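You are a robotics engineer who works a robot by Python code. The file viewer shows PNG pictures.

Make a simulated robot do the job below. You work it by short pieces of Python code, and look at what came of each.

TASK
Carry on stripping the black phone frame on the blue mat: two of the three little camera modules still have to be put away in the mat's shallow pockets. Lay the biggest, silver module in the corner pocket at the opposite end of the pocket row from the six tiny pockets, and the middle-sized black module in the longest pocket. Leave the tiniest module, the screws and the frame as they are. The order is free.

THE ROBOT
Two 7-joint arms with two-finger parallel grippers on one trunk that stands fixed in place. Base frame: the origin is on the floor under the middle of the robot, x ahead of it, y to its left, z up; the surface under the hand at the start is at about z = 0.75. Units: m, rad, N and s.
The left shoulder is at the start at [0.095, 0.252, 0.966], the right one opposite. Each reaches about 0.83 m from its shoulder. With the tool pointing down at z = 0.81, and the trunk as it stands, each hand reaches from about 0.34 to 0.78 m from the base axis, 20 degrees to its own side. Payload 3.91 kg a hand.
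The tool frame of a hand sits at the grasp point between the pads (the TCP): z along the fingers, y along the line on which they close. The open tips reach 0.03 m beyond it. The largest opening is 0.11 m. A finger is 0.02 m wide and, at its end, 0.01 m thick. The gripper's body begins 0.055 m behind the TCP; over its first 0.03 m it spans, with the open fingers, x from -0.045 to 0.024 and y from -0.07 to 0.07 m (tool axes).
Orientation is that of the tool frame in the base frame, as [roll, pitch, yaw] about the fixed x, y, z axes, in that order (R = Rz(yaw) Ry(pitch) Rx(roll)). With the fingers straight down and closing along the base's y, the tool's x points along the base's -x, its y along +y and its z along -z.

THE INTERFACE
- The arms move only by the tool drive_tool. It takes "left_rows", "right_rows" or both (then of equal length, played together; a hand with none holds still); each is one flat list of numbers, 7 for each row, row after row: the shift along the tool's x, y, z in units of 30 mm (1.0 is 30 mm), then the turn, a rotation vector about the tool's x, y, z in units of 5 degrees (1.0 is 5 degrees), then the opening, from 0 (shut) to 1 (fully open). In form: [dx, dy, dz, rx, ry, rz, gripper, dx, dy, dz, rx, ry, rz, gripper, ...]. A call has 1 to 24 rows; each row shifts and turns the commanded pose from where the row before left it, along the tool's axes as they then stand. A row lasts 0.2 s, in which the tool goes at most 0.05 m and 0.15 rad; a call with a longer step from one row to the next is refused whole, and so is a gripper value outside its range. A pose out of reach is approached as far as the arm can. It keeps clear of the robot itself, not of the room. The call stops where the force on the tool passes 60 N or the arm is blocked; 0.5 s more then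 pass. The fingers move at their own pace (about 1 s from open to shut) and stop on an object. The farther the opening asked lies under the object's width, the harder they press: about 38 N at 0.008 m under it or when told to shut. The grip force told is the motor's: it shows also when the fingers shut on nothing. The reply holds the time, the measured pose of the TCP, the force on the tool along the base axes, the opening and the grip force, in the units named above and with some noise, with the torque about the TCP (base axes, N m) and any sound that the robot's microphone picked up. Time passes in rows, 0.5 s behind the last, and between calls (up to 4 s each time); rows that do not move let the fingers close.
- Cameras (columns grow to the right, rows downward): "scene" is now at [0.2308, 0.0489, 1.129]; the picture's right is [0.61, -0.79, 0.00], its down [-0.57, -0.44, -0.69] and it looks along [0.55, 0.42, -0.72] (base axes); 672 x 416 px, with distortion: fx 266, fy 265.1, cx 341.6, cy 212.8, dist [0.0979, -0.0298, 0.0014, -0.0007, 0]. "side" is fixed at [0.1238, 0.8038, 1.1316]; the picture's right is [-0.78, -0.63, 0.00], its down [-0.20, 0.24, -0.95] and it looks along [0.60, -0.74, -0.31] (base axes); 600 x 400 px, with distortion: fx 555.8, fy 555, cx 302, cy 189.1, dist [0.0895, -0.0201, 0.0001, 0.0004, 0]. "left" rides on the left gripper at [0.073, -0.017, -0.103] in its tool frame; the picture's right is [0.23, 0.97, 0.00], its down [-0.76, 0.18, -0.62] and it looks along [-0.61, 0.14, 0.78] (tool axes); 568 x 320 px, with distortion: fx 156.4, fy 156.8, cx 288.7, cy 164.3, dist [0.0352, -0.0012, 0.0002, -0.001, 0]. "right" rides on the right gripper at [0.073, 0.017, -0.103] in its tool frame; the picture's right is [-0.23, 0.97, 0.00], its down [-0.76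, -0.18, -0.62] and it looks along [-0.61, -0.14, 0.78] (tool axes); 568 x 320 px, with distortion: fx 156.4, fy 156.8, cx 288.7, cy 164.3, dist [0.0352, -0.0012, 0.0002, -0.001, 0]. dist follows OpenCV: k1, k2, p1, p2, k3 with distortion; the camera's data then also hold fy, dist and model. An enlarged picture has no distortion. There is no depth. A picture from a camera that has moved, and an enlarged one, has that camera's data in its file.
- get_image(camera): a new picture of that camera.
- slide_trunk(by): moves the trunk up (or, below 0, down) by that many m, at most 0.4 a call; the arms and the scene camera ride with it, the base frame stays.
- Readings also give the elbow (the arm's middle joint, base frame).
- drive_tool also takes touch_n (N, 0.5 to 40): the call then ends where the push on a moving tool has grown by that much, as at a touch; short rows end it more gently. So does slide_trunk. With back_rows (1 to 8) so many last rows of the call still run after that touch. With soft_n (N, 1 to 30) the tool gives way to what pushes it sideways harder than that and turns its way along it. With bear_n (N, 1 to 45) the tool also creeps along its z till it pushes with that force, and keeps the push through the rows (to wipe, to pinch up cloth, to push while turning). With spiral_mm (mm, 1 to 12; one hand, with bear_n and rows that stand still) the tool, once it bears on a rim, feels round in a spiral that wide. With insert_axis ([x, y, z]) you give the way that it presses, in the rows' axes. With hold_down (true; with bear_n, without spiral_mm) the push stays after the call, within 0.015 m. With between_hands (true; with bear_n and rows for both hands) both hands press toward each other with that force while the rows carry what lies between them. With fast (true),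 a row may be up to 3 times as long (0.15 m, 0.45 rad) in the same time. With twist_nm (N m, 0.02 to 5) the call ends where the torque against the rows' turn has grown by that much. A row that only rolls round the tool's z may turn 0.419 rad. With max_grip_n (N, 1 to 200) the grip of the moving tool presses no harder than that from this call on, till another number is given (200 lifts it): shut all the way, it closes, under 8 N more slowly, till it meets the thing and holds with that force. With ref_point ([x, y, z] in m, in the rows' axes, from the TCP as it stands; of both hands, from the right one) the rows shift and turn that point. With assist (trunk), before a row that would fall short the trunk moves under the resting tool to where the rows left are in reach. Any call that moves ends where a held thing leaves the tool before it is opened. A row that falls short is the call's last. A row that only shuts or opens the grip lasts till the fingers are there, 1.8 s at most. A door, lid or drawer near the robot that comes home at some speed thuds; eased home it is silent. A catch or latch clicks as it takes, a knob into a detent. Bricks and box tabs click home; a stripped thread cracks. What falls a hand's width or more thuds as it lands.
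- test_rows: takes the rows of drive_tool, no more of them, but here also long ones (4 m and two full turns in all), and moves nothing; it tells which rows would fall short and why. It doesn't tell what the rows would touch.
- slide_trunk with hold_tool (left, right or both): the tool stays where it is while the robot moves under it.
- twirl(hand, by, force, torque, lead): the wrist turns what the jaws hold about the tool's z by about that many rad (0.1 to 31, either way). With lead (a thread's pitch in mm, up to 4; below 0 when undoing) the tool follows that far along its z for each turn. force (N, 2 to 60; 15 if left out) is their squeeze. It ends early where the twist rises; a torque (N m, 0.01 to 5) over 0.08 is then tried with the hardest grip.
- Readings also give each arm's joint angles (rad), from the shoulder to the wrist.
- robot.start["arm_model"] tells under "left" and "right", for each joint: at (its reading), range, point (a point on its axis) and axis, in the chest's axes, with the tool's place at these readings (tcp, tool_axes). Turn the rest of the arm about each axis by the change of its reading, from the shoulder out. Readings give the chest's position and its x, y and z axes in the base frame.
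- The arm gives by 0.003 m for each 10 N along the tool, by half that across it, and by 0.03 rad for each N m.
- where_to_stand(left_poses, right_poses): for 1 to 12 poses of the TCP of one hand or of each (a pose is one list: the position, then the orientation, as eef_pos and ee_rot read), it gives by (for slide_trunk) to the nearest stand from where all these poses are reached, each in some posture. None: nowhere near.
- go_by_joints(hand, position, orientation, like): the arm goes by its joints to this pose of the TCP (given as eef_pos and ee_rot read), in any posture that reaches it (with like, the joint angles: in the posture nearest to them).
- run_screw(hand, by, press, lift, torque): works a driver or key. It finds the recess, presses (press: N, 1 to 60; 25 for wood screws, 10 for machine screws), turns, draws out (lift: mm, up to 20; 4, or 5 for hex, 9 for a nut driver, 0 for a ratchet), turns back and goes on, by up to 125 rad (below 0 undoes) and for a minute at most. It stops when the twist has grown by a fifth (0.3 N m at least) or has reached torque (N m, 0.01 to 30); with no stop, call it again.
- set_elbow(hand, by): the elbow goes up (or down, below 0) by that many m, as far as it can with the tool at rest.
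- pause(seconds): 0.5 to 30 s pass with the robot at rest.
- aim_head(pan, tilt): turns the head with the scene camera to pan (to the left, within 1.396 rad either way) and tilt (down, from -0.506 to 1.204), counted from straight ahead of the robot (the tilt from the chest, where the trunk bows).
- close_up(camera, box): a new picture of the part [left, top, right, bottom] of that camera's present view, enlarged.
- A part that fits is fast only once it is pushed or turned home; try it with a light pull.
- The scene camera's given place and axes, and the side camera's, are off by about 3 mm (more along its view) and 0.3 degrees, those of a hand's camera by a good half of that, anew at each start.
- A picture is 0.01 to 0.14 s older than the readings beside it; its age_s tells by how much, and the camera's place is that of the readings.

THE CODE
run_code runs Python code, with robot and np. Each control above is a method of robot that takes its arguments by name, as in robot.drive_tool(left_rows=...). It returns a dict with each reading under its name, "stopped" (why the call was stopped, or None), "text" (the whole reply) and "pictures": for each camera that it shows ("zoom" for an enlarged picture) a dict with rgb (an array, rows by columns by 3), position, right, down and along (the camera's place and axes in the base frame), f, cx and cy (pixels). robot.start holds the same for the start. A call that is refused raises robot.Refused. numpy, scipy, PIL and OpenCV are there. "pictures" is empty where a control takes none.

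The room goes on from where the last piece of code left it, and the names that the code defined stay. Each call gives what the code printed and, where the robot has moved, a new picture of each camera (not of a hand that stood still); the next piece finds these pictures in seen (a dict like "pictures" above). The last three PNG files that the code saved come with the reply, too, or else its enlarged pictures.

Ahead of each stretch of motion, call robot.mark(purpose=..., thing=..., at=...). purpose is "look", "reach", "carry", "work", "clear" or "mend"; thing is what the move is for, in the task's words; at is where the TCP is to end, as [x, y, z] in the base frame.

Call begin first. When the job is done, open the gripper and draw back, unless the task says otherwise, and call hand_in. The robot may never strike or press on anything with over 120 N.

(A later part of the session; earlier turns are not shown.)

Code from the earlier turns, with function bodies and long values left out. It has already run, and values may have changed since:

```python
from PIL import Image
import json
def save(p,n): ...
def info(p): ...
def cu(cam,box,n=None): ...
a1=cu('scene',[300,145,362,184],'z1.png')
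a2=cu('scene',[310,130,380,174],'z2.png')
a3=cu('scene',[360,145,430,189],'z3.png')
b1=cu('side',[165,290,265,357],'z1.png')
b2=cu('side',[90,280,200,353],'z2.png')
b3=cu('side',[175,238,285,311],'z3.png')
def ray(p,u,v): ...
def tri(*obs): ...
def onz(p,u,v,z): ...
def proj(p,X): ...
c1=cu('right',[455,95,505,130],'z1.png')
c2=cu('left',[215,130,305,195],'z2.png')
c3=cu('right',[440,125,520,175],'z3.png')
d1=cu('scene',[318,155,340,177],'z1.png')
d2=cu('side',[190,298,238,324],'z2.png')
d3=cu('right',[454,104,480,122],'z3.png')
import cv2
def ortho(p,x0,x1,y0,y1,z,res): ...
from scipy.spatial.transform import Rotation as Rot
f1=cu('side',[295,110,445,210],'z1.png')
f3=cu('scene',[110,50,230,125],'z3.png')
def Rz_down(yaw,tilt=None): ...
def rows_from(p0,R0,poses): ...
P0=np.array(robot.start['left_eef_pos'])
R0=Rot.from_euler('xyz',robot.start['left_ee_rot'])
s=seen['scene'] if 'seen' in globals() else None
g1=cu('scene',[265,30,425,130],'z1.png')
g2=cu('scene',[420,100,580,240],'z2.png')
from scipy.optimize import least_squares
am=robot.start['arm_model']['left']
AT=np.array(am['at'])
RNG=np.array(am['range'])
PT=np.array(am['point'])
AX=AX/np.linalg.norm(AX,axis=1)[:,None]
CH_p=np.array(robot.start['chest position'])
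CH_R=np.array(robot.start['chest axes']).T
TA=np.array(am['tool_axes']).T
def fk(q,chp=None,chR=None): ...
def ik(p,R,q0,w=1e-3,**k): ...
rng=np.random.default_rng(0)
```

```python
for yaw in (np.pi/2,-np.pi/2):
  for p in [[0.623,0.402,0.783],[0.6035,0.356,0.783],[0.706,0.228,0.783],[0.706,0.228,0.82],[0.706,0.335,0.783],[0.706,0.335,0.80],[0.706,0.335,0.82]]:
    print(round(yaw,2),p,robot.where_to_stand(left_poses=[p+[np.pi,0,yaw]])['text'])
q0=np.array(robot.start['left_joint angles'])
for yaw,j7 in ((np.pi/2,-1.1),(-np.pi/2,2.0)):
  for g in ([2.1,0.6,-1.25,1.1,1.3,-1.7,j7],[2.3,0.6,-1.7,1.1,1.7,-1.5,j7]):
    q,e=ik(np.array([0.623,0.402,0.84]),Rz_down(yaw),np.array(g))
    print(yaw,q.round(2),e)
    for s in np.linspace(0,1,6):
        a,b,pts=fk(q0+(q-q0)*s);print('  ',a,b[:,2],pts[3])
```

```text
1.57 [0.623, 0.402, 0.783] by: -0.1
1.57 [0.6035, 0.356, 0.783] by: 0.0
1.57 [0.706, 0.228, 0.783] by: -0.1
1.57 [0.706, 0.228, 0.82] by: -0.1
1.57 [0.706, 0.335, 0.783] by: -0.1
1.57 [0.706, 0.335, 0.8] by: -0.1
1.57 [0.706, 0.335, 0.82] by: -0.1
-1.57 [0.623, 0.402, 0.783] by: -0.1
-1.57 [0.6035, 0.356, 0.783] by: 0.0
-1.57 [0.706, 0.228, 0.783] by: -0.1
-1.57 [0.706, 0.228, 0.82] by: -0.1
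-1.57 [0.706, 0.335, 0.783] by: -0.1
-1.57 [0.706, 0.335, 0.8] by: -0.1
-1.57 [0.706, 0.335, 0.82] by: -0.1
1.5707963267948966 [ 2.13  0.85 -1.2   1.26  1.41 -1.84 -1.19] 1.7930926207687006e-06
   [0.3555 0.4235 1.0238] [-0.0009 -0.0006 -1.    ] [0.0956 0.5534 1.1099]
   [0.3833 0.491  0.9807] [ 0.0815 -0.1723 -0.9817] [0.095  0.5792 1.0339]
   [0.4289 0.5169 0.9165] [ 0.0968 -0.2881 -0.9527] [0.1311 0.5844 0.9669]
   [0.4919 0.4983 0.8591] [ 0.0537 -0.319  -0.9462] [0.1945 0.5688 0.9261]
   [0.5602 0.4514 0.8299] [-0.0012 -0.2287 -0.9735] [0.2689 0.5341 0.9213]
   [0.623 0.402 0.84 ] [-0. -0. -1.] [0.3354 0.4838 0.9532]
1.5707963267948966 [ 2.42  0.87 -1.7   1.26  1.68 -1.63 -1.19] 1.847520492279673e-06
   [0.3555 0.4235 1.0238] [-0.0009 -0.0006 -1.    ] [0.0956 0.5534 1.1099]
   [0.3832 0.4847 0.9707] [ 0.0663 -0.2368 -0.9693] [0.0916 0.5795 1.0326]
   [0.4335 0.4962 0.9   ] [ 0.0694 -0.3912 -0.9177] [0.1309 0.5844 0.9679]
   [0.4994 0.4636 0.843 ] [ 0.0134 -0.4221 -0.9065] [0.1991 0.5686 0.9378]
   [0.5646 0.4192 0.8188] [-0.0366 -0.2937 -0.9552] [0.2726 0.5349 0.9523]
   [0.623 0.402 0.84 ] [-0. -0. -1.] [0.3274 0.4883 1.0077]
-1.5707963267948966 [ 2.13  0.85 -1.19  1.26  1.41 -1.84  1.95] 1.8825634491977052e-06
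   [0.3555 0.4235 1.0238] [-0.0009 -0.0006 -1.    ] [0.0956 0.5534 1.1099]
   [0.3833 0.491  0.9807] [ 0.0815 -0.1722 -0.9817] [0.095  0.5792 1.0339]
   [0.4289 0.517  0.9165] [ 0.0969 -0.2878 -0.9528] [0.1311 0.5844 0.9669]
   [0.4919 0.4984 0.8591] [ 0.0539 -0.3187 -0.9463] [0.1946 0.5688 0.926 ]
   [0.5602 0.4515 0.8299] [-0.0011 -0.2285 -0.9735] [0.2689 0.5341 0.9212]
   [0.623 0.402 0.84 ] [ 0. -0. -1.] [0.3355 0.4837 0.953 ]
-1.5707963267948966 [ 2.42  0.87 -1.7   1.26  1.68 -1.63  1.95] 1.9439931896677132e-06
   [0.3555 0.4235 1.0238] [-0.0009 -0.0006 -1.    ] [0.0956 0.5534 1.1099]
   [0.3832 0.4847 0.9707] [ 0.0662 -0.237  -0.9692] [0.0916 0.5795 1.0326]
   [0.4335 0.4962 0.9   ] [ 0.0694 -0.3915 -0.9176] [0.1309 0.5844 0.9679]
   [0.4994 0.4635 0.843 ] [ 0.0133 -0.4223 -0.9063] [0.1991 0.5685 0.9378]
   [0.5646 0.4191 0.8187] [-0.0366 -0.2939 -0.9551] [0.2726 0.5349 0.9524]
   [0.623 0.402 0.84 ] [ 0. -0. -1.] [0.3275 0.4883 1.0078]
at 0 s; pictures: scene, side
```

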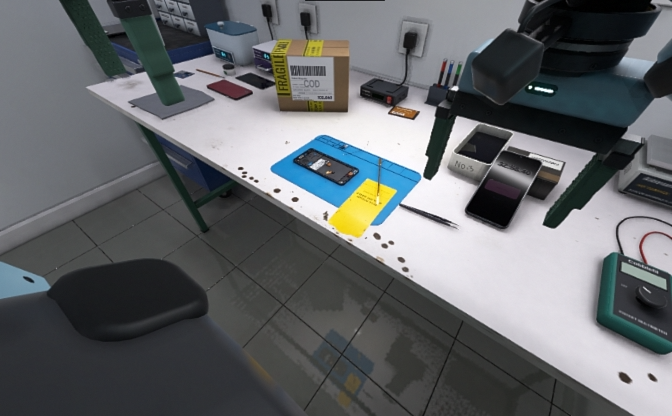

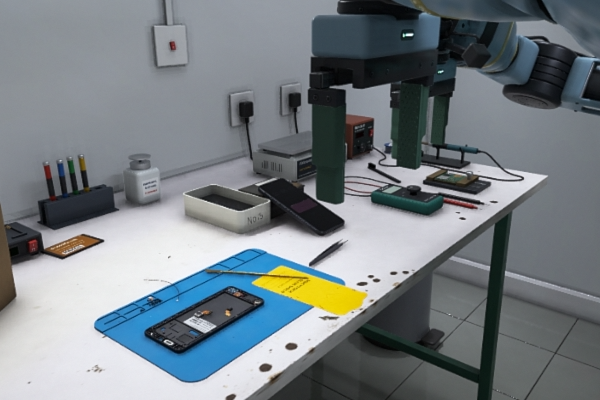

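```python
YAW=-np.pi/2;RD=Rz_down(YAW)
q,e=ik(np.array([0.623,0.402,0.85]),RD,np.array([2.25,0.86,-1.4,1.26,1.5,-1.75,1.95]));print(q,e)
robot.mark(purpose='reach',thing='biggest, silver camera module',at=[0.623,0.402,0.784])
r=robot.go_by_joints(hand='left',position=[0.623,0.402,0.85],orientation=[float(np.pi),0.0,float(YAW)],like=[float(v) for v in q])
print(r['text'])
last=r
way=[[0.623,0.402,0.783],[0.623,0.402,0.82],[0.706,0.228,0.82],[0.706,0.228,0.783],[0.706,0.228,0.82],[0.6035,0.356,0.82],[0.6035,0.356,0.783],[0.6035,0.356,0.82],[0.706,0.335,0.82],[0.706,0.335,0.783]]
print(robot.test_rows(left_rows=rows_from(r['left_eef_pos'],RD,[(w,RD,0.2) for w in way]))['text'])
```

```text
[ 2.2616  0.8659 -1.3892  1.251   1.5264 -1.7758  1.9535] 1.518711165767392e-07
t: 3.8
left_eef_pos: [0.6223, 0.4021, 0.8505]
left_ee_rot: [3.137, -0.002, -1.57]
left_force: [-0.6, 0.2, 0.3]
left_wrist_torque: [0.02, 0.01, -0.02]
left_gripper_width: 0.1102
left_grasp_force: 0.1
left_joint angles: [2.229, 0.86, -1.325, 1.251, 1.494, -1.808, 1.955]
left_elbow: [0.3342, 0.4833, 0.9688]
right_eef_pos: [0.4986, 0.0584, 0.9577]
right_ee_rot: [-3.141, 0.002, 3.141]
right_force: [0.7, -0.5, 0.4]
right_wrist_torque: [0.01, 0.0, 0.0]
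right_gripper_width: 0.1099
right_grasp_force: 0.1
right_joint angles: [2.349, -0.044, -1.14, 1.33, -1.552, 2.012, -1.737]
right_elbow: [0.4221, -0.2145, 1.0169]
trunk travel left (down, up): [-0.225, 0.289]
chest position: [0.0793, -0.0004, 0.9758]
chest axes: [[0.7916, -0.0001, -0.6111], [0.0001, 1.0, 0.0], [0.6111, 0.0, 0.7916]]
head pan, tilt: [0.656, 0.808]
every row is in reach
at 4 s; pictures: scene, left, side
```

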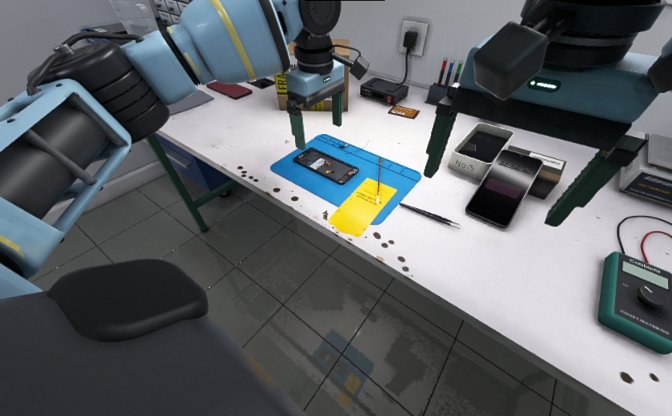

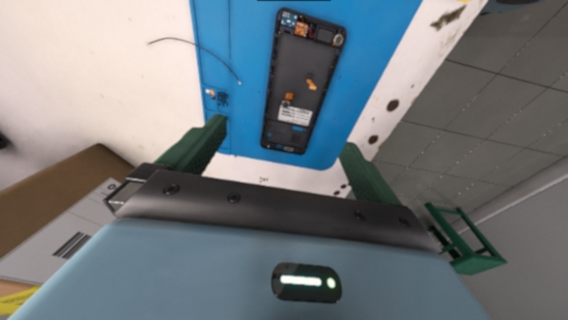

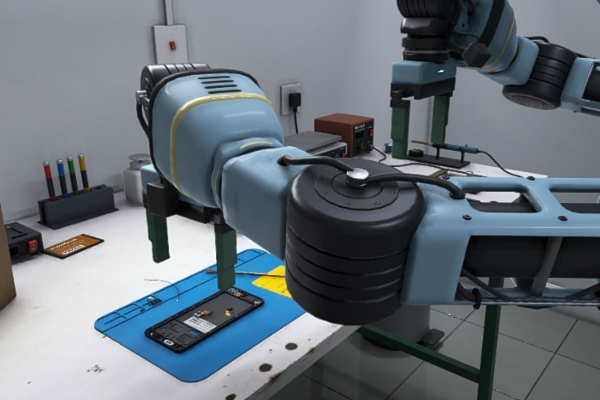

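```python
h1=cu('left',[262,66,338,118],'z1.png')
h2=cu('left',[190,95,385,180],'z2.png')
h3=cu('scene',[280,100,360,180],'z3.png')
h4=cu('side',[140,235,260,335])
for nm,X in (('silver',[0.6226,0.3963,0.7581]),('black',[0.6034,0.3611,0.7567])): print(nm,proj(h1,X))
```

```text
{'position': array([0.6395, 0.3295, 0.9536]), 'right': array([-0.9731, -0.2301,  0.0029]), 'down': array([-0.1785,  0.7625,  0.6218]), 'along': array([-0.1453,  0.6046, -0.7831]), 'f': 981.1, 'cx': 213.5, 'cy': 607.3, 'age_s': 0.023} (319, 568, 3)
{'position': array([0.6395, 0.3295, 0.9536]), 'right': array([-0.9731, -0.2301,  0.0029]), 'down': array([-0.1785,  0.7625,  0.6218]), 'along': array([-0.1453,  0.6046, -0.7831]), 'f': 461.7, 'cx': 286.7, 'cy': 237.7, 'age_s': 0.023} (319, 568, 3)
{'position': array([0.2312, 0.0489, 1.1265]), 'right': array([ 0.6098, -0.7926,  0.0003]), 'down': array([-0.5728, -0.4409, -0.6911]), 'along': array([ 0.5479,  0.4212, -0.7228]), 'f': 1404.4, 'cx': 448.9, 'cy': 588.9, 'age_s': 0.034} (416, 672, 3)
{'position': array([0.1238, 0.8038, 1.1316]), 'right': array([-0.778 , -0.6283,  0.    ]), 'down': array([-0.1962,  0.243 , -0.95  ]), 'along': array([ 0.5969, -0.7391, -0.3123]), 'f': 2210.4, 'cx': 702.6, 'cy': -181.6, 'age_s': 0.069} (396, 600, 3)
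silver [216.0424 268.7638]
black [363.4415 102.3419]
at 4 s; pictures: z1.png, z2.png, z3.png
```

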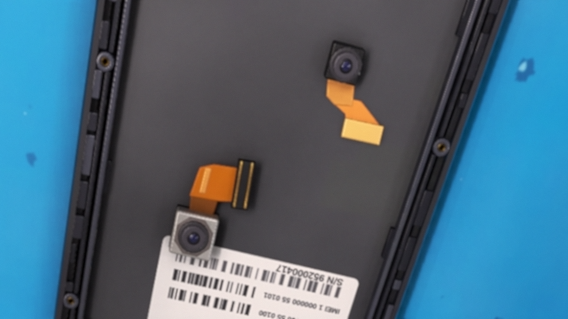

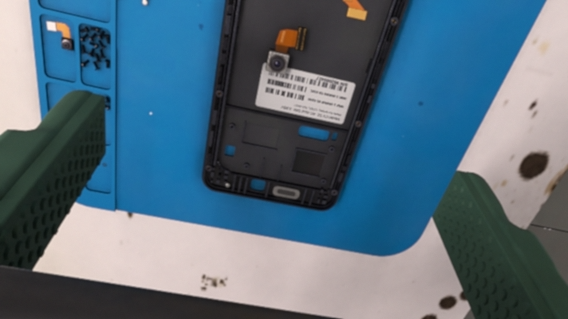

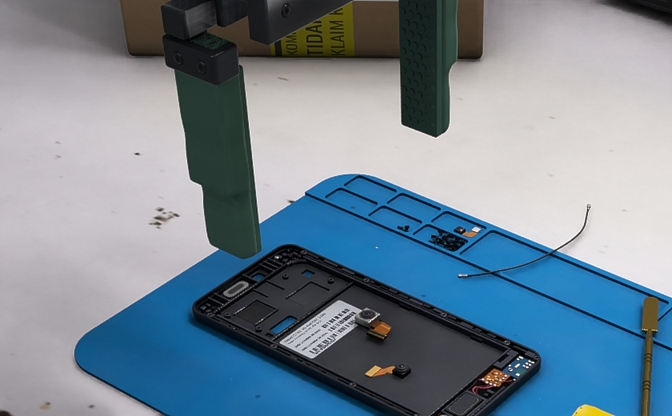

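```python
Ph=np.array(last['left_eef_pos']);Rh=Rot.from_euler('xyz',last['left_ee_rot'])
def tipcorners(P,R,w,th=0.0):
    return {(sx,sy):P+R.apply([sx*0.01,sy*(w/2+th),0.03]) for sx in (1,-1) for sy in (1,-1)}
def draw(p,pts,n,scale=2):
    im=cv2.resize(np.asarray(p['rgb']).astype(np.uint8),None,fx=scale,fy=scale,interpolation=cv2.INTER_CUBIC)
    for X in pts:
        u=(proj(p,X)+0.5)*scale-0.5
        cv2.circle(im,(int(round(u[0])),int(round(u[1]))),2,(255,0,0),-1)
    Image.fromarray(im).save(n)
tc=tipcorners(Ph,Rh,0.1102)
for k,X in tc.items(): print(k,X,proj(h2,X),proj(h3,X),proj(h4,X))
draw(h2,tc.values(),'z1.png');draw(h3,tc.values(),'z2.png');draw(h4,tc.values(),'z3.png')
print(onz(h1,194,237,0.758),onz(d3,323,228,0.758),onz(c2,279,213,0.758))
print(tri((h1,194,237),(d3,323,228),(c2,279,213)))
```

```text
(1, 1) [0.5671 0.392  0.8208] [455.5728 170.9896] [277.1155 250.5998] [416.7562 177.6513]
(1, -1) [0.6773 0.3921 0.8203] [112.7027  96.1532] [448.7028 139.7537] [183.3903  81.5361]
(-1, 1) [0.5671 0.412  0.8207] [430.2442 218.6611] [239.791  233.6171] [367.6611 202.4389]
(-1, -1) [0.6773 0.4121 0.8202] [112.6502 154.9024] [412.7031 125.952 ] [133.9954 102.066 ]
[0.6282 0.3913 0.758 ] [0.6263 0.3864 0.758 ] [0.6268 0.3908 0.758 ]
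(array([0.6287, 0.391 , 0.7551]), [1.27, 1.16, 0.65])
at 4 s; pictures: z1.png, z2.png, z3.png
```

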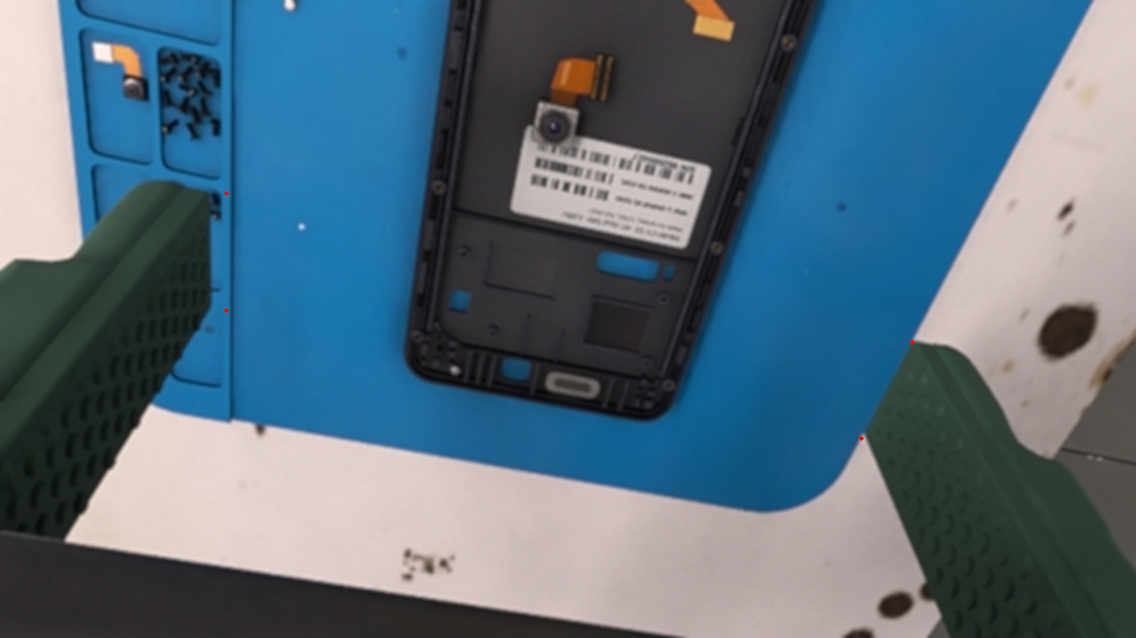

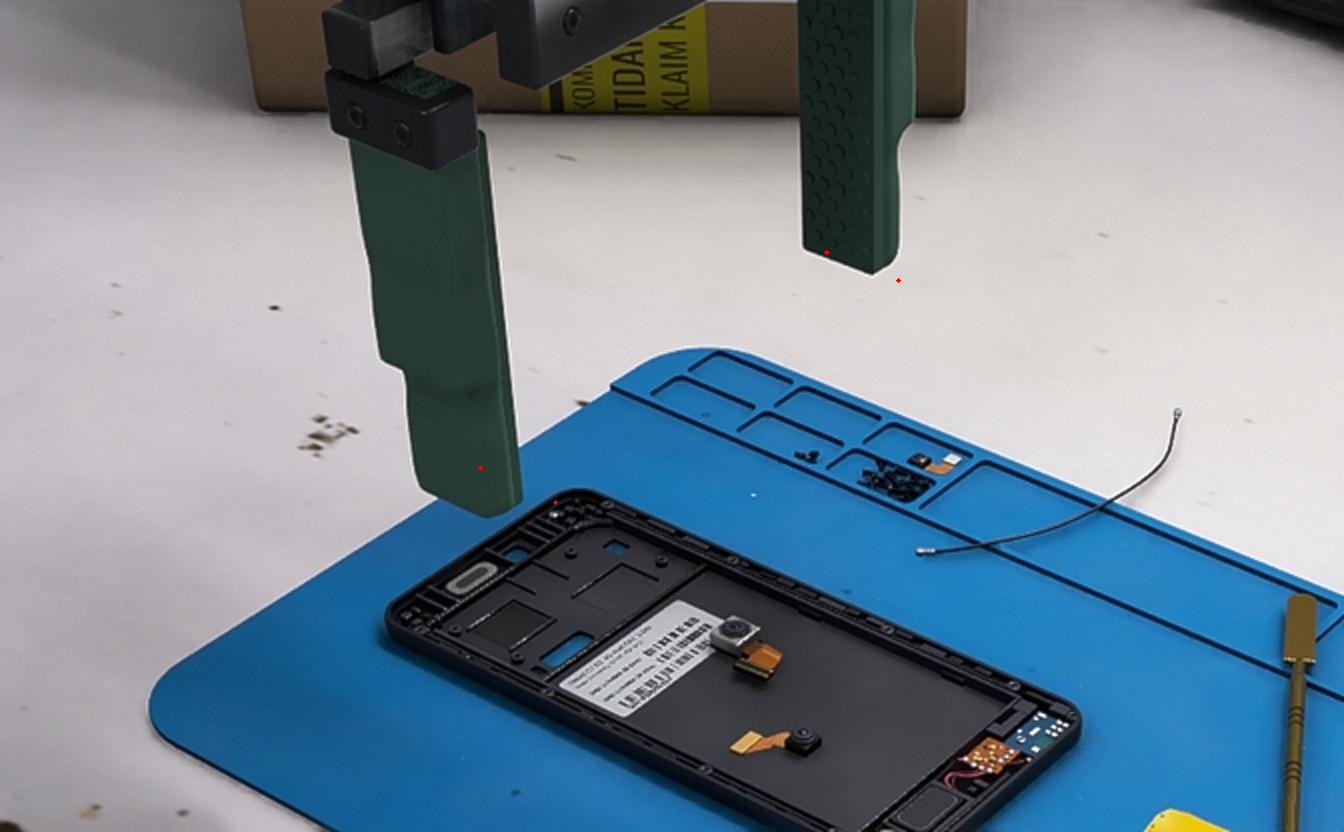

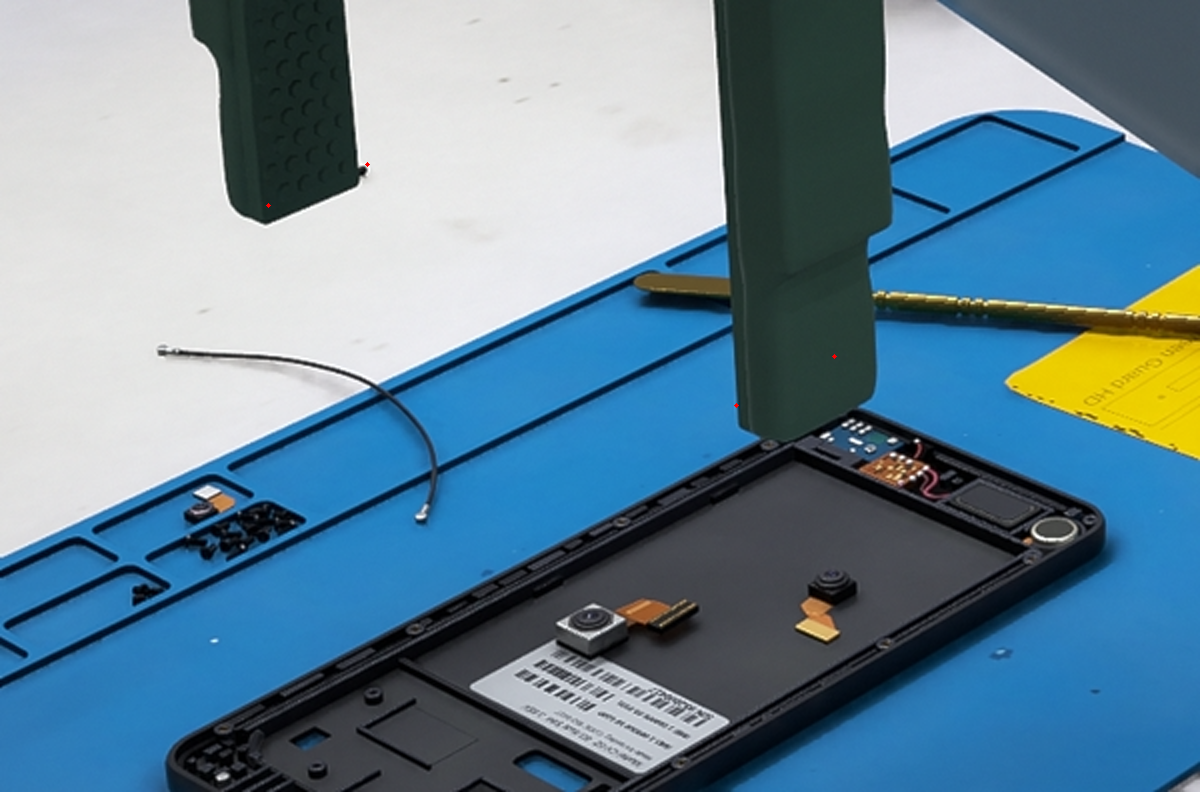

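```python
S=robot.start
shots={0:dict(P=np.array(S['left_eef_pos']),R=Rot.from_euler('xyz',S['left_ee_rot']),w=0.1102),1:dict(P=Ph,R=Rh,w=0.1102)}
# obs: (camera, shot, picture, feature, u, v, sigma_px)
OBS=[]
def add(cam,shot,p,d,s=1.5,scale=1):
    for k,(u,v) in d.items(): OBS.append((cam,shot,p,k,(u+.5)/scale-.5,(v+.5)/scale-.5,s))
add('scene',0,d1,dict(silver=(290,131),black=(396,295),sfm=(527,136),snm=(246,352),sfl=(289,30),spotF=(463,77)),2)
add('scene',0,a1,dict(spotA=(274,391),spotB=(64,342),white=(304,39),vib=(438,393),snl=(95,240)))
add('scene',0,a2,dict(ridgeL=(47,80),cab=(326,228),cab2=(556,102)))
add('scene',0,a3,dict(ridgeR=(551,354)),2)
add('side',0,d2,dict(silver=(112,219),black=(493,153),sfm=(161,71),snm=(577,264)),3)
add('side',0,b1,dict(spotA=(511,164),spotB=(409,280),sfl=(73,146),vib=(552,70),snl=(272,245)))
add('side',0,b2,dict(white=(329,198),ridgeL=(76,282),cab=(472,114)))
add('side',0,b3,dict(ridgeR=(497,79)),2)
add('right',0,d3,dict(silver=(323,228),black=(72,136)),3)
add('right',0,c1,dict(sfl=(245,269),snl=(139,35)),2)
add('right',0,c3,dict(white=(264,64),ridgeL=(444,70),spotF=(146,43),cab=(107,104)))
add('left',0,c2,dict(silver=(279,213),spotA=(221,131),spotB=(300,125),vib=(169,146)),1.2)
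add('left',1,h1,dict(silver=(194,237),black=(345,66),sfm=(105,61),snm=(441,147),sfl=(71,301),spotA=(524,69),spotF=(31,158)))
add('left',1,h2,dict(white=(302,226),spotB=(841,207),snl=(716,248),ridgeL=(232,420)),1,2)
add('left',1,h2,{(1,-1):(209,189),(-1,-1):(210,303),(1,1):(912,342),(-1,1):(866,434)},1.2,2)
add('scene',1,h3,{(1,-1):(873,274),(-1,-1):(804,249),(1,1):(523,502)},1.2,2)
add('scene',1,h3,dict(white=(753,495),silver=(736,627),black=(804,734),spotB=(516,793),cab=(925,552),cab2=(1177,413)),1,2)
add('side',1,h4,{(-1,-1):(267,224),(1,-1):(359,185),(-1,1):(739,424)},1.5,2)
add('side',1,h4,dict(cab2=(163,350)),1.5,2)
add('side',0,f1,{(-1,-1):(406,223),(1,-1):(478,236)},2.5)
add('scene',0,f3,{(1,1):(27,159),(-1,1):(114,134)},2.5)
CAMS=['scene','side','left','right']
def corr(p,cam,shot,C):
    B=np.stack([p['right'],p['down'],p['along']],1);o=np.array(p['position'])
    c=C['cam'][cam]
    o=o+B@c[:3];B=B@Rot.from_rotvec(c[3:]).as_matrix()
    if shot is not None:
        if cam=='left':
            e=C['hand'][shot];Re=Rot.from_rotvec(e[3:]).as_matrix();P=shots[shot]['P']
            o=P+e[:3]+Re@(o-P);B=Re@B
        if cam=='scene':
            e=C['head'][shot];o=o+e[:3];B=Rot.from_rotvec(e[3:]).as_matrix()@B
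    return dict(p,position=o,right=B[:,0],down=B[:,1],along=B[:,2])
def tipX(shot,k,C):
    s=shots[shot];e=C['hand'][shot];f=C['fin']
    return s['P']+e[:3]+(Rot.from_rotvec(e[3:])*s['R']).apply([k[0]*(0.01+f[0]),k[1]*(s['w']/2+f[1]),0.03+f[2]])
def solveBA(verbose=True):
    names=sorted({o[3] for o in OBS if isinstance(o[3],str)});sh=sorted(shots)
    X0=[tri(*[(o[2],o[4],o[5]) for o in OBS if o[3]==n])[0] for n in names]
    sig=np.r_[np.tile([.003,.003,.005,.005,.005,.005],2),np.tile([.0017,.0017,.0025,.003,.003,.003],2),np.tile([.0003]*3+[.0015]*3,len(sh)),np.tile([.0003]*3+[.0007]*3,len(sh)),[.0005,.0007,.0005]]
    n=len(sig)
    def unpack(x):
        v=x[:n]*sig
        C=dict(cam={c:v[6*i:6*i+6] for i,c in enumerate(CAMS)},hand={s:v[24+6*i:30+6*i] for i,s in enumerate(sh)},head={s:v[24+6*len(sh)+6*i:30+6*len(sh)+6*i] for i,s in enumerate(sh)},fin=v[-3:])
        C['X']={nm:X0[i]+x[n+3*i:n+3*i+3]*1e-3 for i,nm in enumerate(names)}
        return C
    def f(x):
        C=unpack(x);res=[x[:n]];cache={}
        for cam,shot,p,k,u,v,s in OBS:
            if id(p) not in cache: cache[id(p)]=corr(p,cam,shot,C)
            X=C['X'][k] if isinstance(k,str) else tipX(shot,k,C)
            res.append((proj(cache[id(p)],X)-[u,v])/s)
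        return np.concatenate(res)
    r=least_squares(f,np.zeros(n+3*len(names)))
    C=unpack(r.x);cov=np.linalg.inv(r.jac.T@r.jac)
    if verbose:
        print('cost',2*r.cost,len(r.fun)-len(r.x))
        for c in CAMS: print(c,C['cam'][c])
        print('fin',C['fin']); print('hand',C['hand'])
        for i,nm in enumerate(names): print(nm,C['X'][nm],np.sqrt(np.diag(cov)[n+3*i:n+3*i+3]).round(2))
        rr=r.fun[n:].reshape(-1,2)
        for o,e in zip(OBS,rr):
            if np.abs(e).max()>2: print('outlier',o[0],o[1],o[3],e)
    return C
C=solveBA()
```

```text
cost 6164.568210905522 99
scene [ 0.0087  0.0001  0.0072  0.0039 -0.0031 -0.0124]
side [ 0.0002  0.0023 -0.      0.0072 -0.0008  0.0033]
left [ 0.0015 -0.0007  0.0043 -0.0005 -0.0009 -0.0077]
right [-0.0042  0.0085 -0.0189  0.0474 -0.0151  0.03  ]
fin [-0.0005  0.0001  0.0008]
hand {0: array([-0.0001, -0.0002, -0.0008, -0.0007, -0.0023,  0.0006]), 1: array([ 0.    ,  0.0004,  0.0005, -0.0015, -0.0035,  0.0034])}
black [0.6072 0.3584 0.7582] [0.39 0.39 0.66]
cab [0.6825 0.3829 0.7529] [0.55 0.46 0.73]
cab2 [0.7714 0.3718 0.752 ] [0.84 0.58 0.86]
ridgeL [0.6926 0.4889 0.7531] [0.55 0.48 0.75]
ridgeR [0.6954 0.1907 0.7532] [1.03 0.7  1.06]
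sfl [0.6483 0.4119 0.7572] [0.43 0.41 0.69]
sfm [0.6495 0.3669 0.7564] [0.44 0.41 0.7 ]
silver [0.6266 0.3933 0.7593] [0.4  0.39 0.66]
snl [0.5928 0.404  0.7467] [0.41 0.41 0.68]
snm [0.587  0.3662 0.7556] [0.4  0.4  0.67]
spotA [0.5759 0.3513 0.7508] [0.4  0.41 0.68]
spotB [0.5609 0.3965 0.7505] [0.39 0.4  0.66]
spotF [0.6601 0.3875 0.7527] [0.5  0.48 0.81]
vib [0.5915 0.3212 0.7555] [0.52 0.47 0.73]
white [0.6777 0.43   0.7525] [0.5  0.44 0.72]
outlier scene 0 silver [-4.7103 -3.3006]
outlier scene 0 black [-7.1657 -3.4262]
outlier scene 0 sfl [-4.0516 -3.102 ]
outlier scene 0 snl [30.6424 19.8232]
outlier scene 0 ridgeL [-1.2844 -3.8393]
outlier side 0 snl [3.2686 8.6098]
outlier side 0 ridgeL [-1.153  -2.1411]
outlier right 0 silver [-12.0997   2.0423]
outlier right 0 black [-14.5348   7.4056]
outlier right 0 sfl [-8.8112  0.1832]
outlier right 0 snl [50.0192 -4.3022]
outlier right 0 white [-3.5772 -1.9382]
outlier right 0 ridgeL [-5.6641 -7.0719]
outlier right 0 spotF [-4.486   1.9294]
outlier left 1 silver [2.2715 5.1206]
outlier left 1 black [4.1914 4.5691]
outlier left 1 sfl [0.7198 3.1265]
outlier left 1 snl [-11.0024 -24.5766]
outlier left 1 ridgeL [-0.9687  2.3899]
outlier scene 1 (1, -1) [1.1902 2.2352]
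outlier scene 1 silver [-2.1969 -1.8684]
outlier scene 1 black [-3.2981 -2.3198]
outlier scene 0 (1, 1) [-0.472  -2.3592]
outlier scene 0 (-1, 1) [-0.3159 -2.1729]
at 4 s; pictures: none, as the robot has not moved
```

```python
OBS=[(o[:3]+('snm',)+o[4:]) if (o[0]=='right' and o[3]=='snl') else o for o in OBS]
C=solveBA()
```

```text
cost 32.22106125191959 99
scene [0.0033 0.     0.0047 0.0012 0.0031 0.0007]
side [-0.0007 -0.0022  0.      0.0011  0.0014  0.0016]
left [ 0.0009  0.0002  0.002  -0.0001  0.0005  0.0016]
right [ 0.002   0.0004 -0.0024  0.0007  0.0012 -0.0001]
fin [-0.0005  0.0007  0.0001]
hand {0: array([-0.0001, -0.    , -0.    ,  0.0002, -0.0001, -0.0002]), 1: array([ 0.0001, -0.    , -0.    , -0.0002,  0.0004,  0.0002])}
black [0.6073 0.3571 0.7567] [0.39 0.4  0.66]
cab [0.6825 0.3818 0.7518] [0.55 0.46 0.73]
cab2 [0.7722 0.3701 0.75  ] [0.85 0.58 0.86]
ridgeL [0.6932 0.4877 0.7515] [0.55 0.48 0.75]
ridgeR [0.6941 0.1897 0.7511] [1.04 0.7  1.07]
sfl [0.6486 0.4108 0.7557] [0.44 0.41 0.69]
sfm [0.6489 0.3662 0.7558] [0.44 0.41 0.71]
silver [0.627  0.392  0.7577] [0.4  0.39 0.67]
snl [0.5854 0.4105 0.7559] [0.42 0.42 0.68]
snm [0.5857 0.366  0.7558] [0.39 0.4  0.66]
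spotA [0.5743 0.3511 0.7512] [0.4  0.41 0.68]
spotB [0.5597 0.3966 0.751 ] [0.39 0.4  0.66]
spotF [0.6602 0.3867 0.7511] [0.5  0.48 0.81]
vib [0.5899 0.3213 0.7555] [0.52 0.47 0.73]
white [0.678  0.4289 0.7511] [0.5  0.44 0.72]
at 4 s; pictures: none, as the robot has not moved
```

```python
K=lambda p,cam,s:corr(p,cam,s,C)
kd1,kd2,kd3,kh1,ka1,kb1,ka2,ka3,kb3,kb2=K(d1,'scene',0),K(d2,'side',0),K(d3,'right',0),K(h1,'left',1),K(a1,'scene',0),K(b1,'side',0),K(a2,'scene',0),K(a3,'scene',0),K(b3,'side',0),K(b2,'side',0)
print('label far-left corner',tri((kd1,205,92),(kd3,466,215)))
print('label near-right',tri((kd1,122,271),(kh1,358,281),(kb1,308,213)))
print('silver top corners')
print(tri((kd1,253,140),(kd2,112,256)),tri((kd1,290,115),(kd2,57,232)),tri((kd1,332,135),(kd2,113,205)),tri((kd1,296,162),(kd2,168,225)),sep='\n')
print('silver bottom',tri((kd1,253,163),(kd2,113,290)))
print('silver conn', tri((kd1,290,192),(kd2,222,239)),tri((kd1,341,210),(kd2,283,205)))
print('black top corners')
print(tri((kd1,369,307),(kd2,495,185)),tri((kd1,400,322),(kd2,533,166)),sep='\n')
print('black bottom',tri((kd1,400,335),(kd2,533,185)))
print('black conn',tri((kd1,284,320),(kd2,486,259)),tri((kd1,316,293),(kd2,436,236)))
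Image.fromarray(ortho(kh1,0.58,0.655,0.34,0.42,0.7555,0.0001)).save('z1.png')
Image.fromarray(ortho(ka3,0.68,0.735,0.18,0.34,0.753,0.00015)).save('z2.png')
Image.fromarray(ortho(kb3,0.68,0.735,0.18,0.39,0.753,0.00018)).save('z3.png')
```

```text
label far-left corner (array([0.632 , 0.4132, 0.7531]), [0.22, 0.22])
label near-right (array([0.592 , 0.3943, 0.753 ]), [0.19, 0.13, 0.13])
silver top corners
(array([0.6228, 0.3959, 0.7569]), [0.07, 0.07])
(array([0.6312, 0.3959, 0.7565]), [0.04, 0.04])
(array([0.6314, 0.3883, 0.7561]), [0.11, 0.11])
(array([0.6231, 0.388 , 0.7565]), [0.11, 0.11])
silver bottom (array([0.6228, 0.396 , 0.7529]), [0.01, 0.01])
silver conn (array([0.6182, 0.3851, 0.7554]), [0.09, 0.09]) (array([0.6188, 0.3763, 0.7554]), [0.24, 0.24])
black top corners
(array([0.6044, 0.3595, 0.7551]), [0.0, 0.0])
(array([0.6045, 0.3541, 0.755 ]), [0.09, 0.09])
black bottom (array([0.6045, 0.3541, 0.7527]), [0.06, 0.06])
black conn (array([0.5967, 0.3685, 0.7534]), [0.0, 0.0]) (array([0.6039, 0.3687, 0.7536]), [0.05, 0.05])
at 4 s; pictures: z1.png, z2.png, z3.png
```

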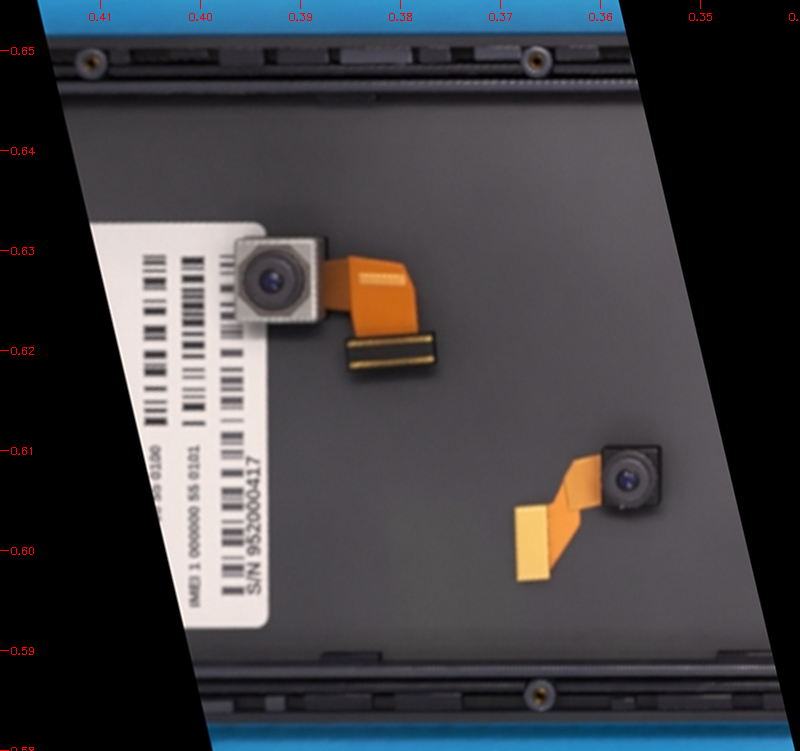

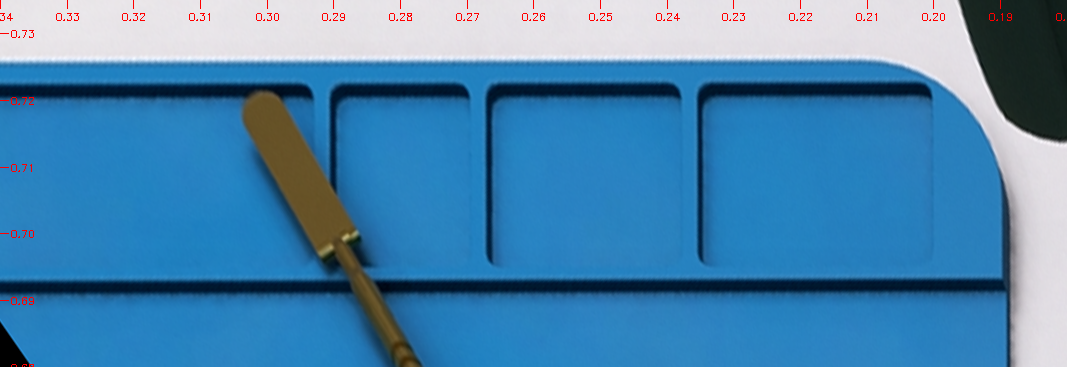

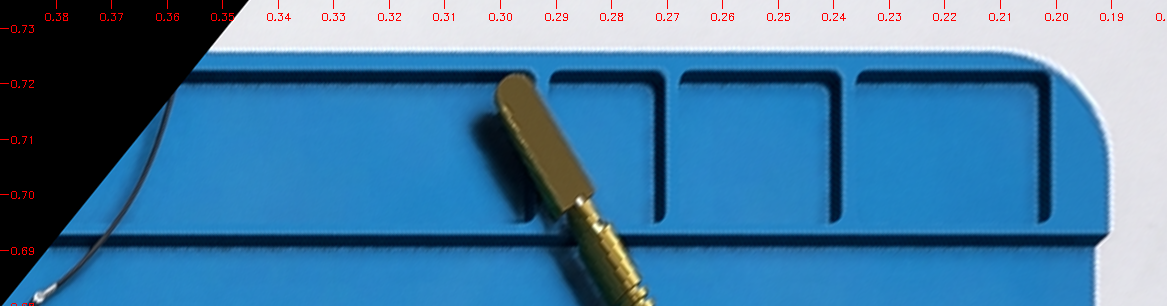

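```python
CR=RD
def brief(r):
    print('t',r['t'],'stopped',r['stopped'],'pos',r['left_eef_pos'],'rot',r['left_ee_rot'],'F',r['left_force'],'w',r['left_gripper_width'],'gf',r['left_grasp_force'])
    extra=[l for l in r['text'].split('\n') if not l.startswith(('t:','left_','right_','trunk travel','chest','head pan'))]
    if extra: print(extra)
def ease(n): 
    s=np.arange(1,n+1)/n; return s*s*(3-2*s)
def line(p0,p1,n,g,R0=None,R1=None):
    R0=CR if R0 is None else R0;R1=R0 if R1 is None else R1
    rv=(R0.inv()*R1).as_rotvec();p0=np.array(p0);p1=np.array(p1)
    return [(p0+(p1-p0)*s,R0*Rot.from_rotvec(rv*s),g) for s in ease(n)]
def drive(poses,p0=None,**k):
    global last,CR
    p0=np.array(last['left_eef_pos']) if p0 is None else p0
    r=robot.drive_tool(left_rows=rows_from(p0,CR,poses),**k)
    CR=poses[-1][1];last=r;brief(r);return r
here=lambda:np.array(last['left_eef_pos'])
robot.mark(purpose='reach',thing='biggest, silver camera module',at=[0.627,0.3972,0.784])
r=drive(line(here(),[0.627,0.3972,0.792],7,0.135))
def box_at(cam,X,hw,hh):
    p=robot.get_image(camera=cam)['pictures'][cam]
    d=np.array(X)-p['position'];pc=np.array([d@p['right'],d@p['down'],d@p['along']])
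    Km=np.array([[p['f'],0,p['cx']],[0,p.get('fy',p['f']),p['cy']],[0,0,1]])
    u=cv2.projectPoints(pc[None],np.zeros(3),np.zeros(3),Km,np.array(p['dist'],float))[0].ravel()
    H,W=p['rgb'].shape[:2]
    return [int(max(0,u[0]-hw)),int(max(0,u[1]-hh)),int(min(W,u[0]+hw)),int(min(H,u[1]+hh))]
def look(X,sz=1.0):
    out={}
    for i,(cam,hw,hh) in enumerate((('left',40,23),('scene',18,12),('side',30,20))):
        p=robot.close_up(camera=cam,box=box_at(cam,X,hw*sz,hh*sz))['pictures']['zoom'];out[cam]=p
    return out
def newshot():
    n=max(shots)+1
    shots[n]=dict(P=here(),R=Rot.from_euler('xyz',last['left_ee_rot']),w=last['left_gripper_width'])
    C['hand'][n]=np.zeros(6);C['head'][n]=np.zeros(6);return n
def show(L,n,extra=[]):
    pts=[tipX(n,(a,b),C) for a in (1,-1) for b in (1,-1)]+list(extra)
    for i,cam in enumerate(('left','scene','side')):
        draw(corr(L[cam],cam,n,C),pts,'z%d.png'%(i+1))
n2=newshot();L2=look([0.627,0.394,0.759]);show(L2,n2,[C['X']['silver']])
```

```text
t 5.6 stopped None pos [0.6284, 0.3959, 0.7908] rot [3.138, 0.003, -1.566] F [0.1, 0.5, 0.1] w 0.0151 gf 0.0
["left joints allow a turn about the tool's z of: [4.887, -1.047]"]
at 6 s; pictures: scene, left, side, z1.png, z2.png, z3.png
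```

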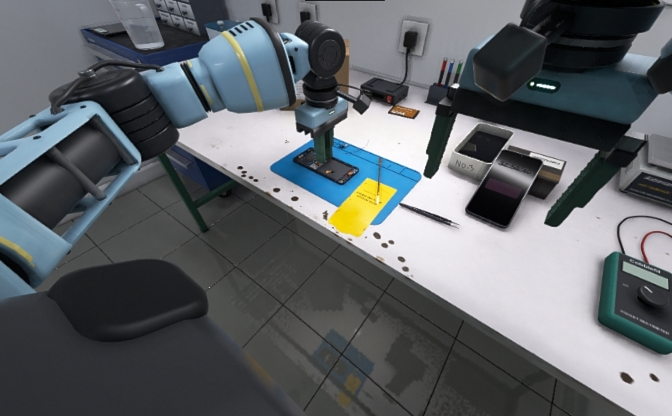

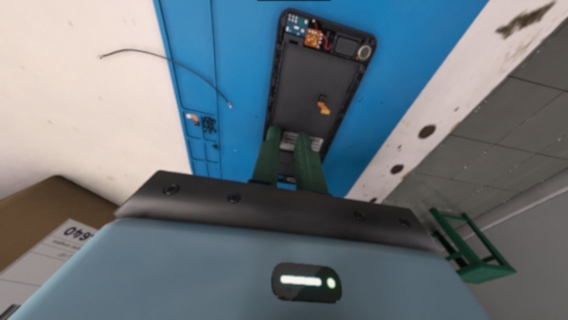

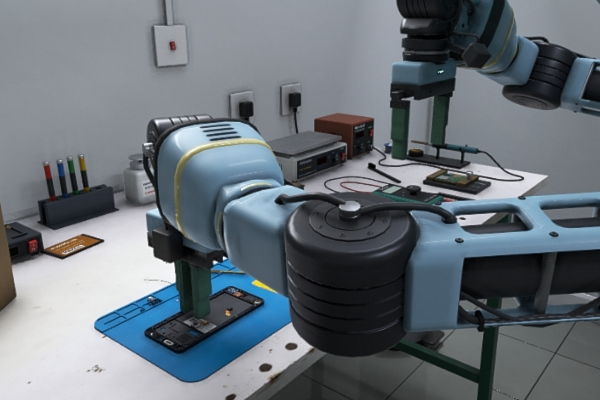

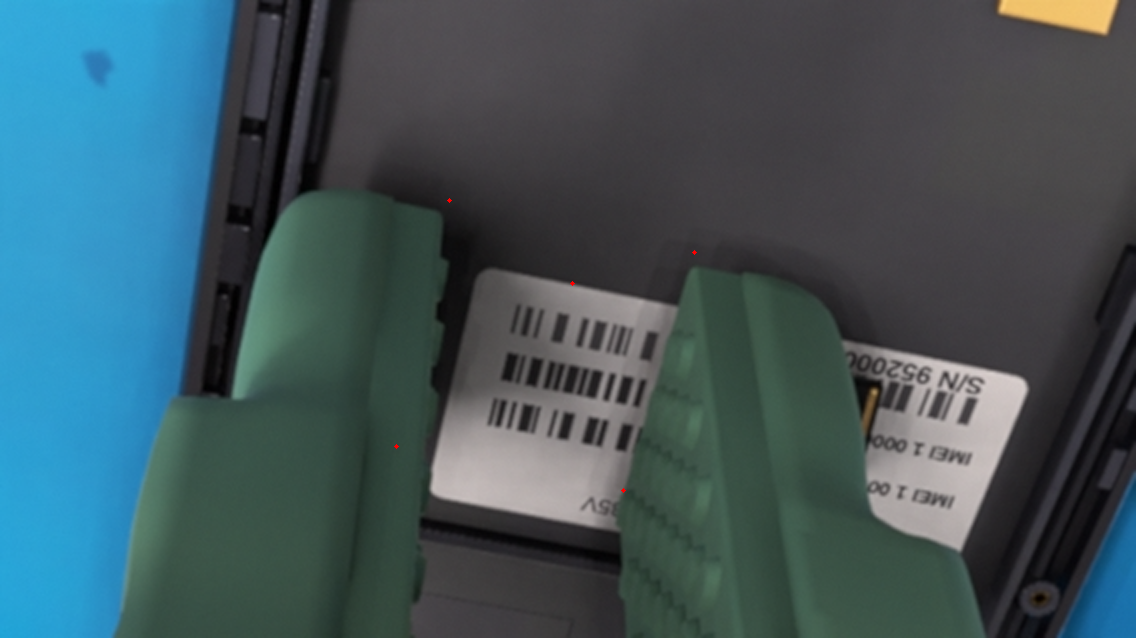

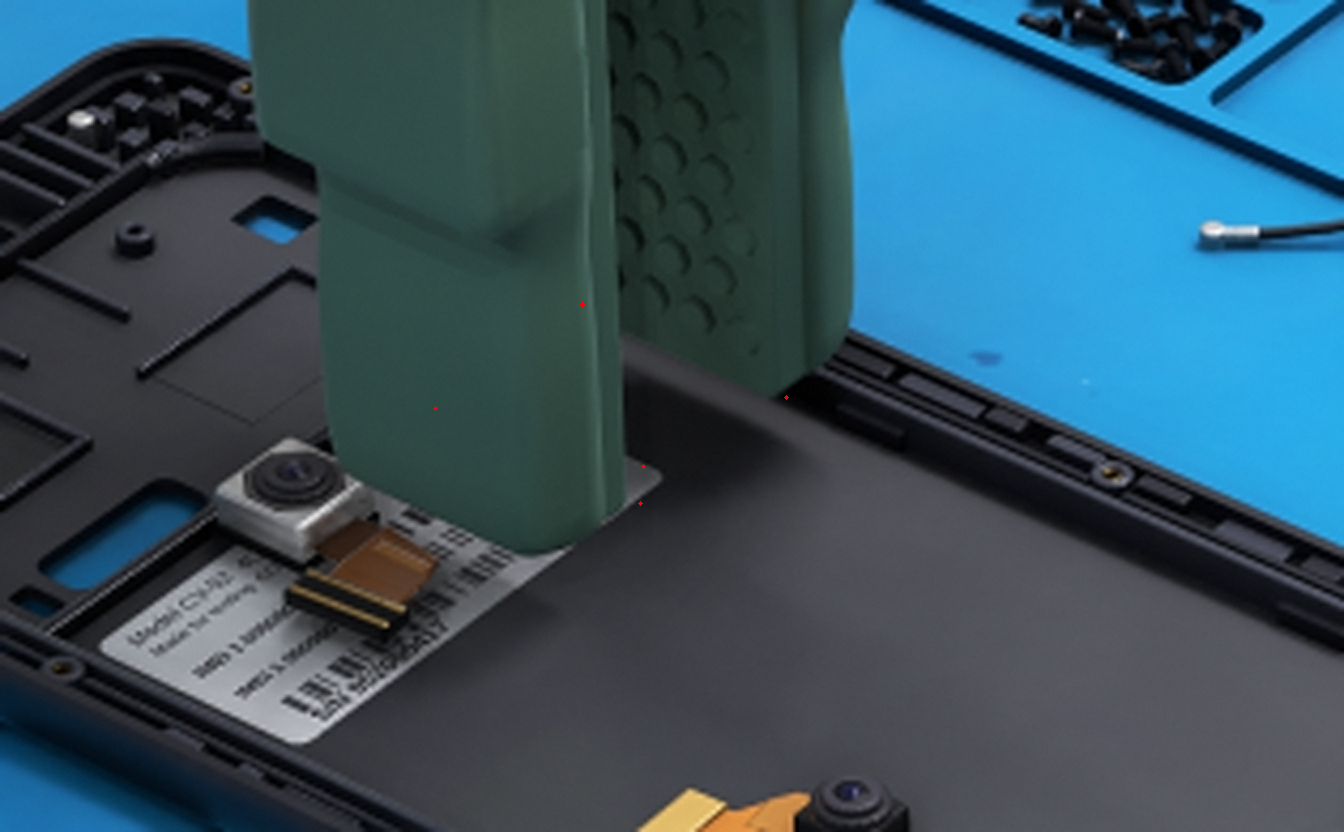

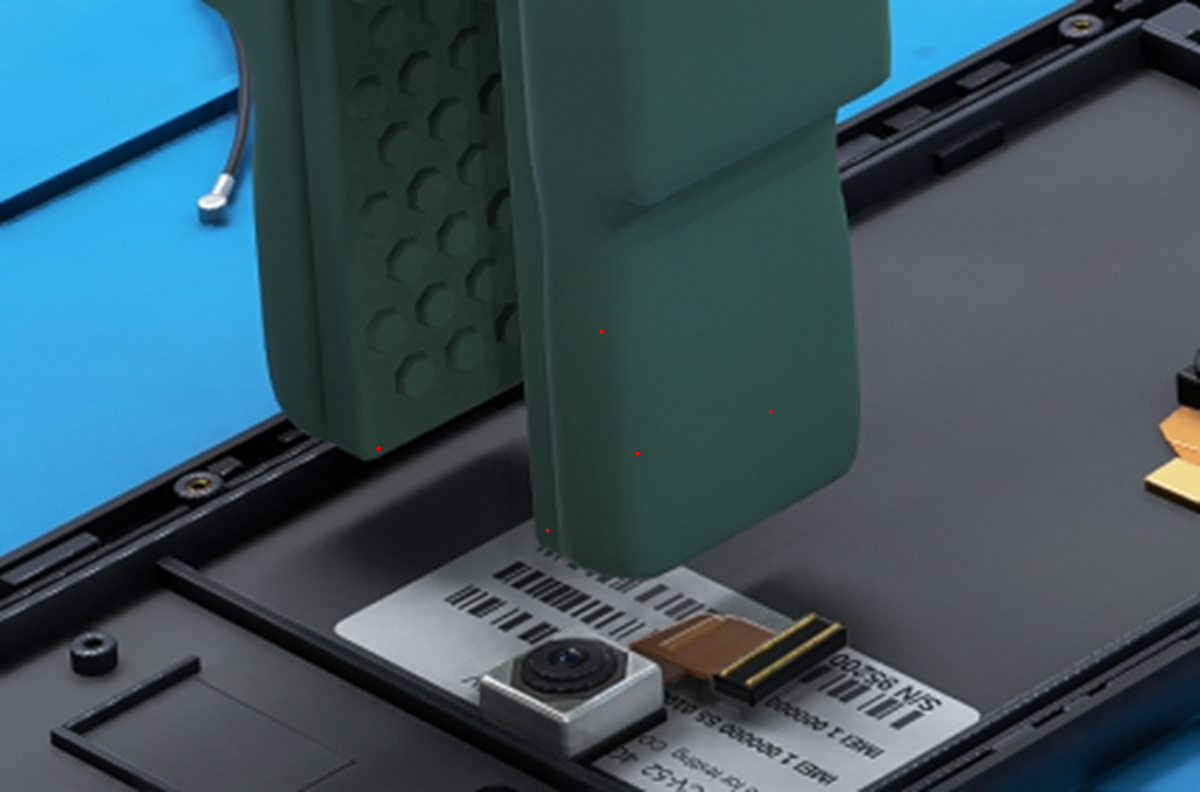

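```python
kl,ks,kd=[corr(L2[c],c,n2,C) for c in ('left','scene','side')]
hs=lambda u,v:((u+.5)/2-.5,(v+.5)/2-.5)
print('lens',tri((ks,*hs(293,468)),(kd,*hs(569,657))))
for a,b in (((216,488),(566,716)),((290,437),(482,675)),((300,528),(663,670))):
    print(tri((ks,*hs(*a)),(kd,*hs(*b))))
L2b=look([0.608,0.408,0.756],0.7)
for i,c in enumerate(('left','scene','side')): save(L2b[c],'z%d.png'%(i+1))
print(robot.get_image(camera='scene')['text'])
```

```text
lens (array([0.6111, 0.4116, 0.7579]), [0.02, 0.02])
(array([0.6071, 0.4154, 0.757 ]), [0.09, 0.09])
(array([0.6151, 0.4154, 0.7569]), [0.05, 0.05])
(array([0.6071, 0.4075, 0.7567]), [0.12, 0.12])
taken
at 6 s; pictures: z1.png, z2.png, z3.png
```

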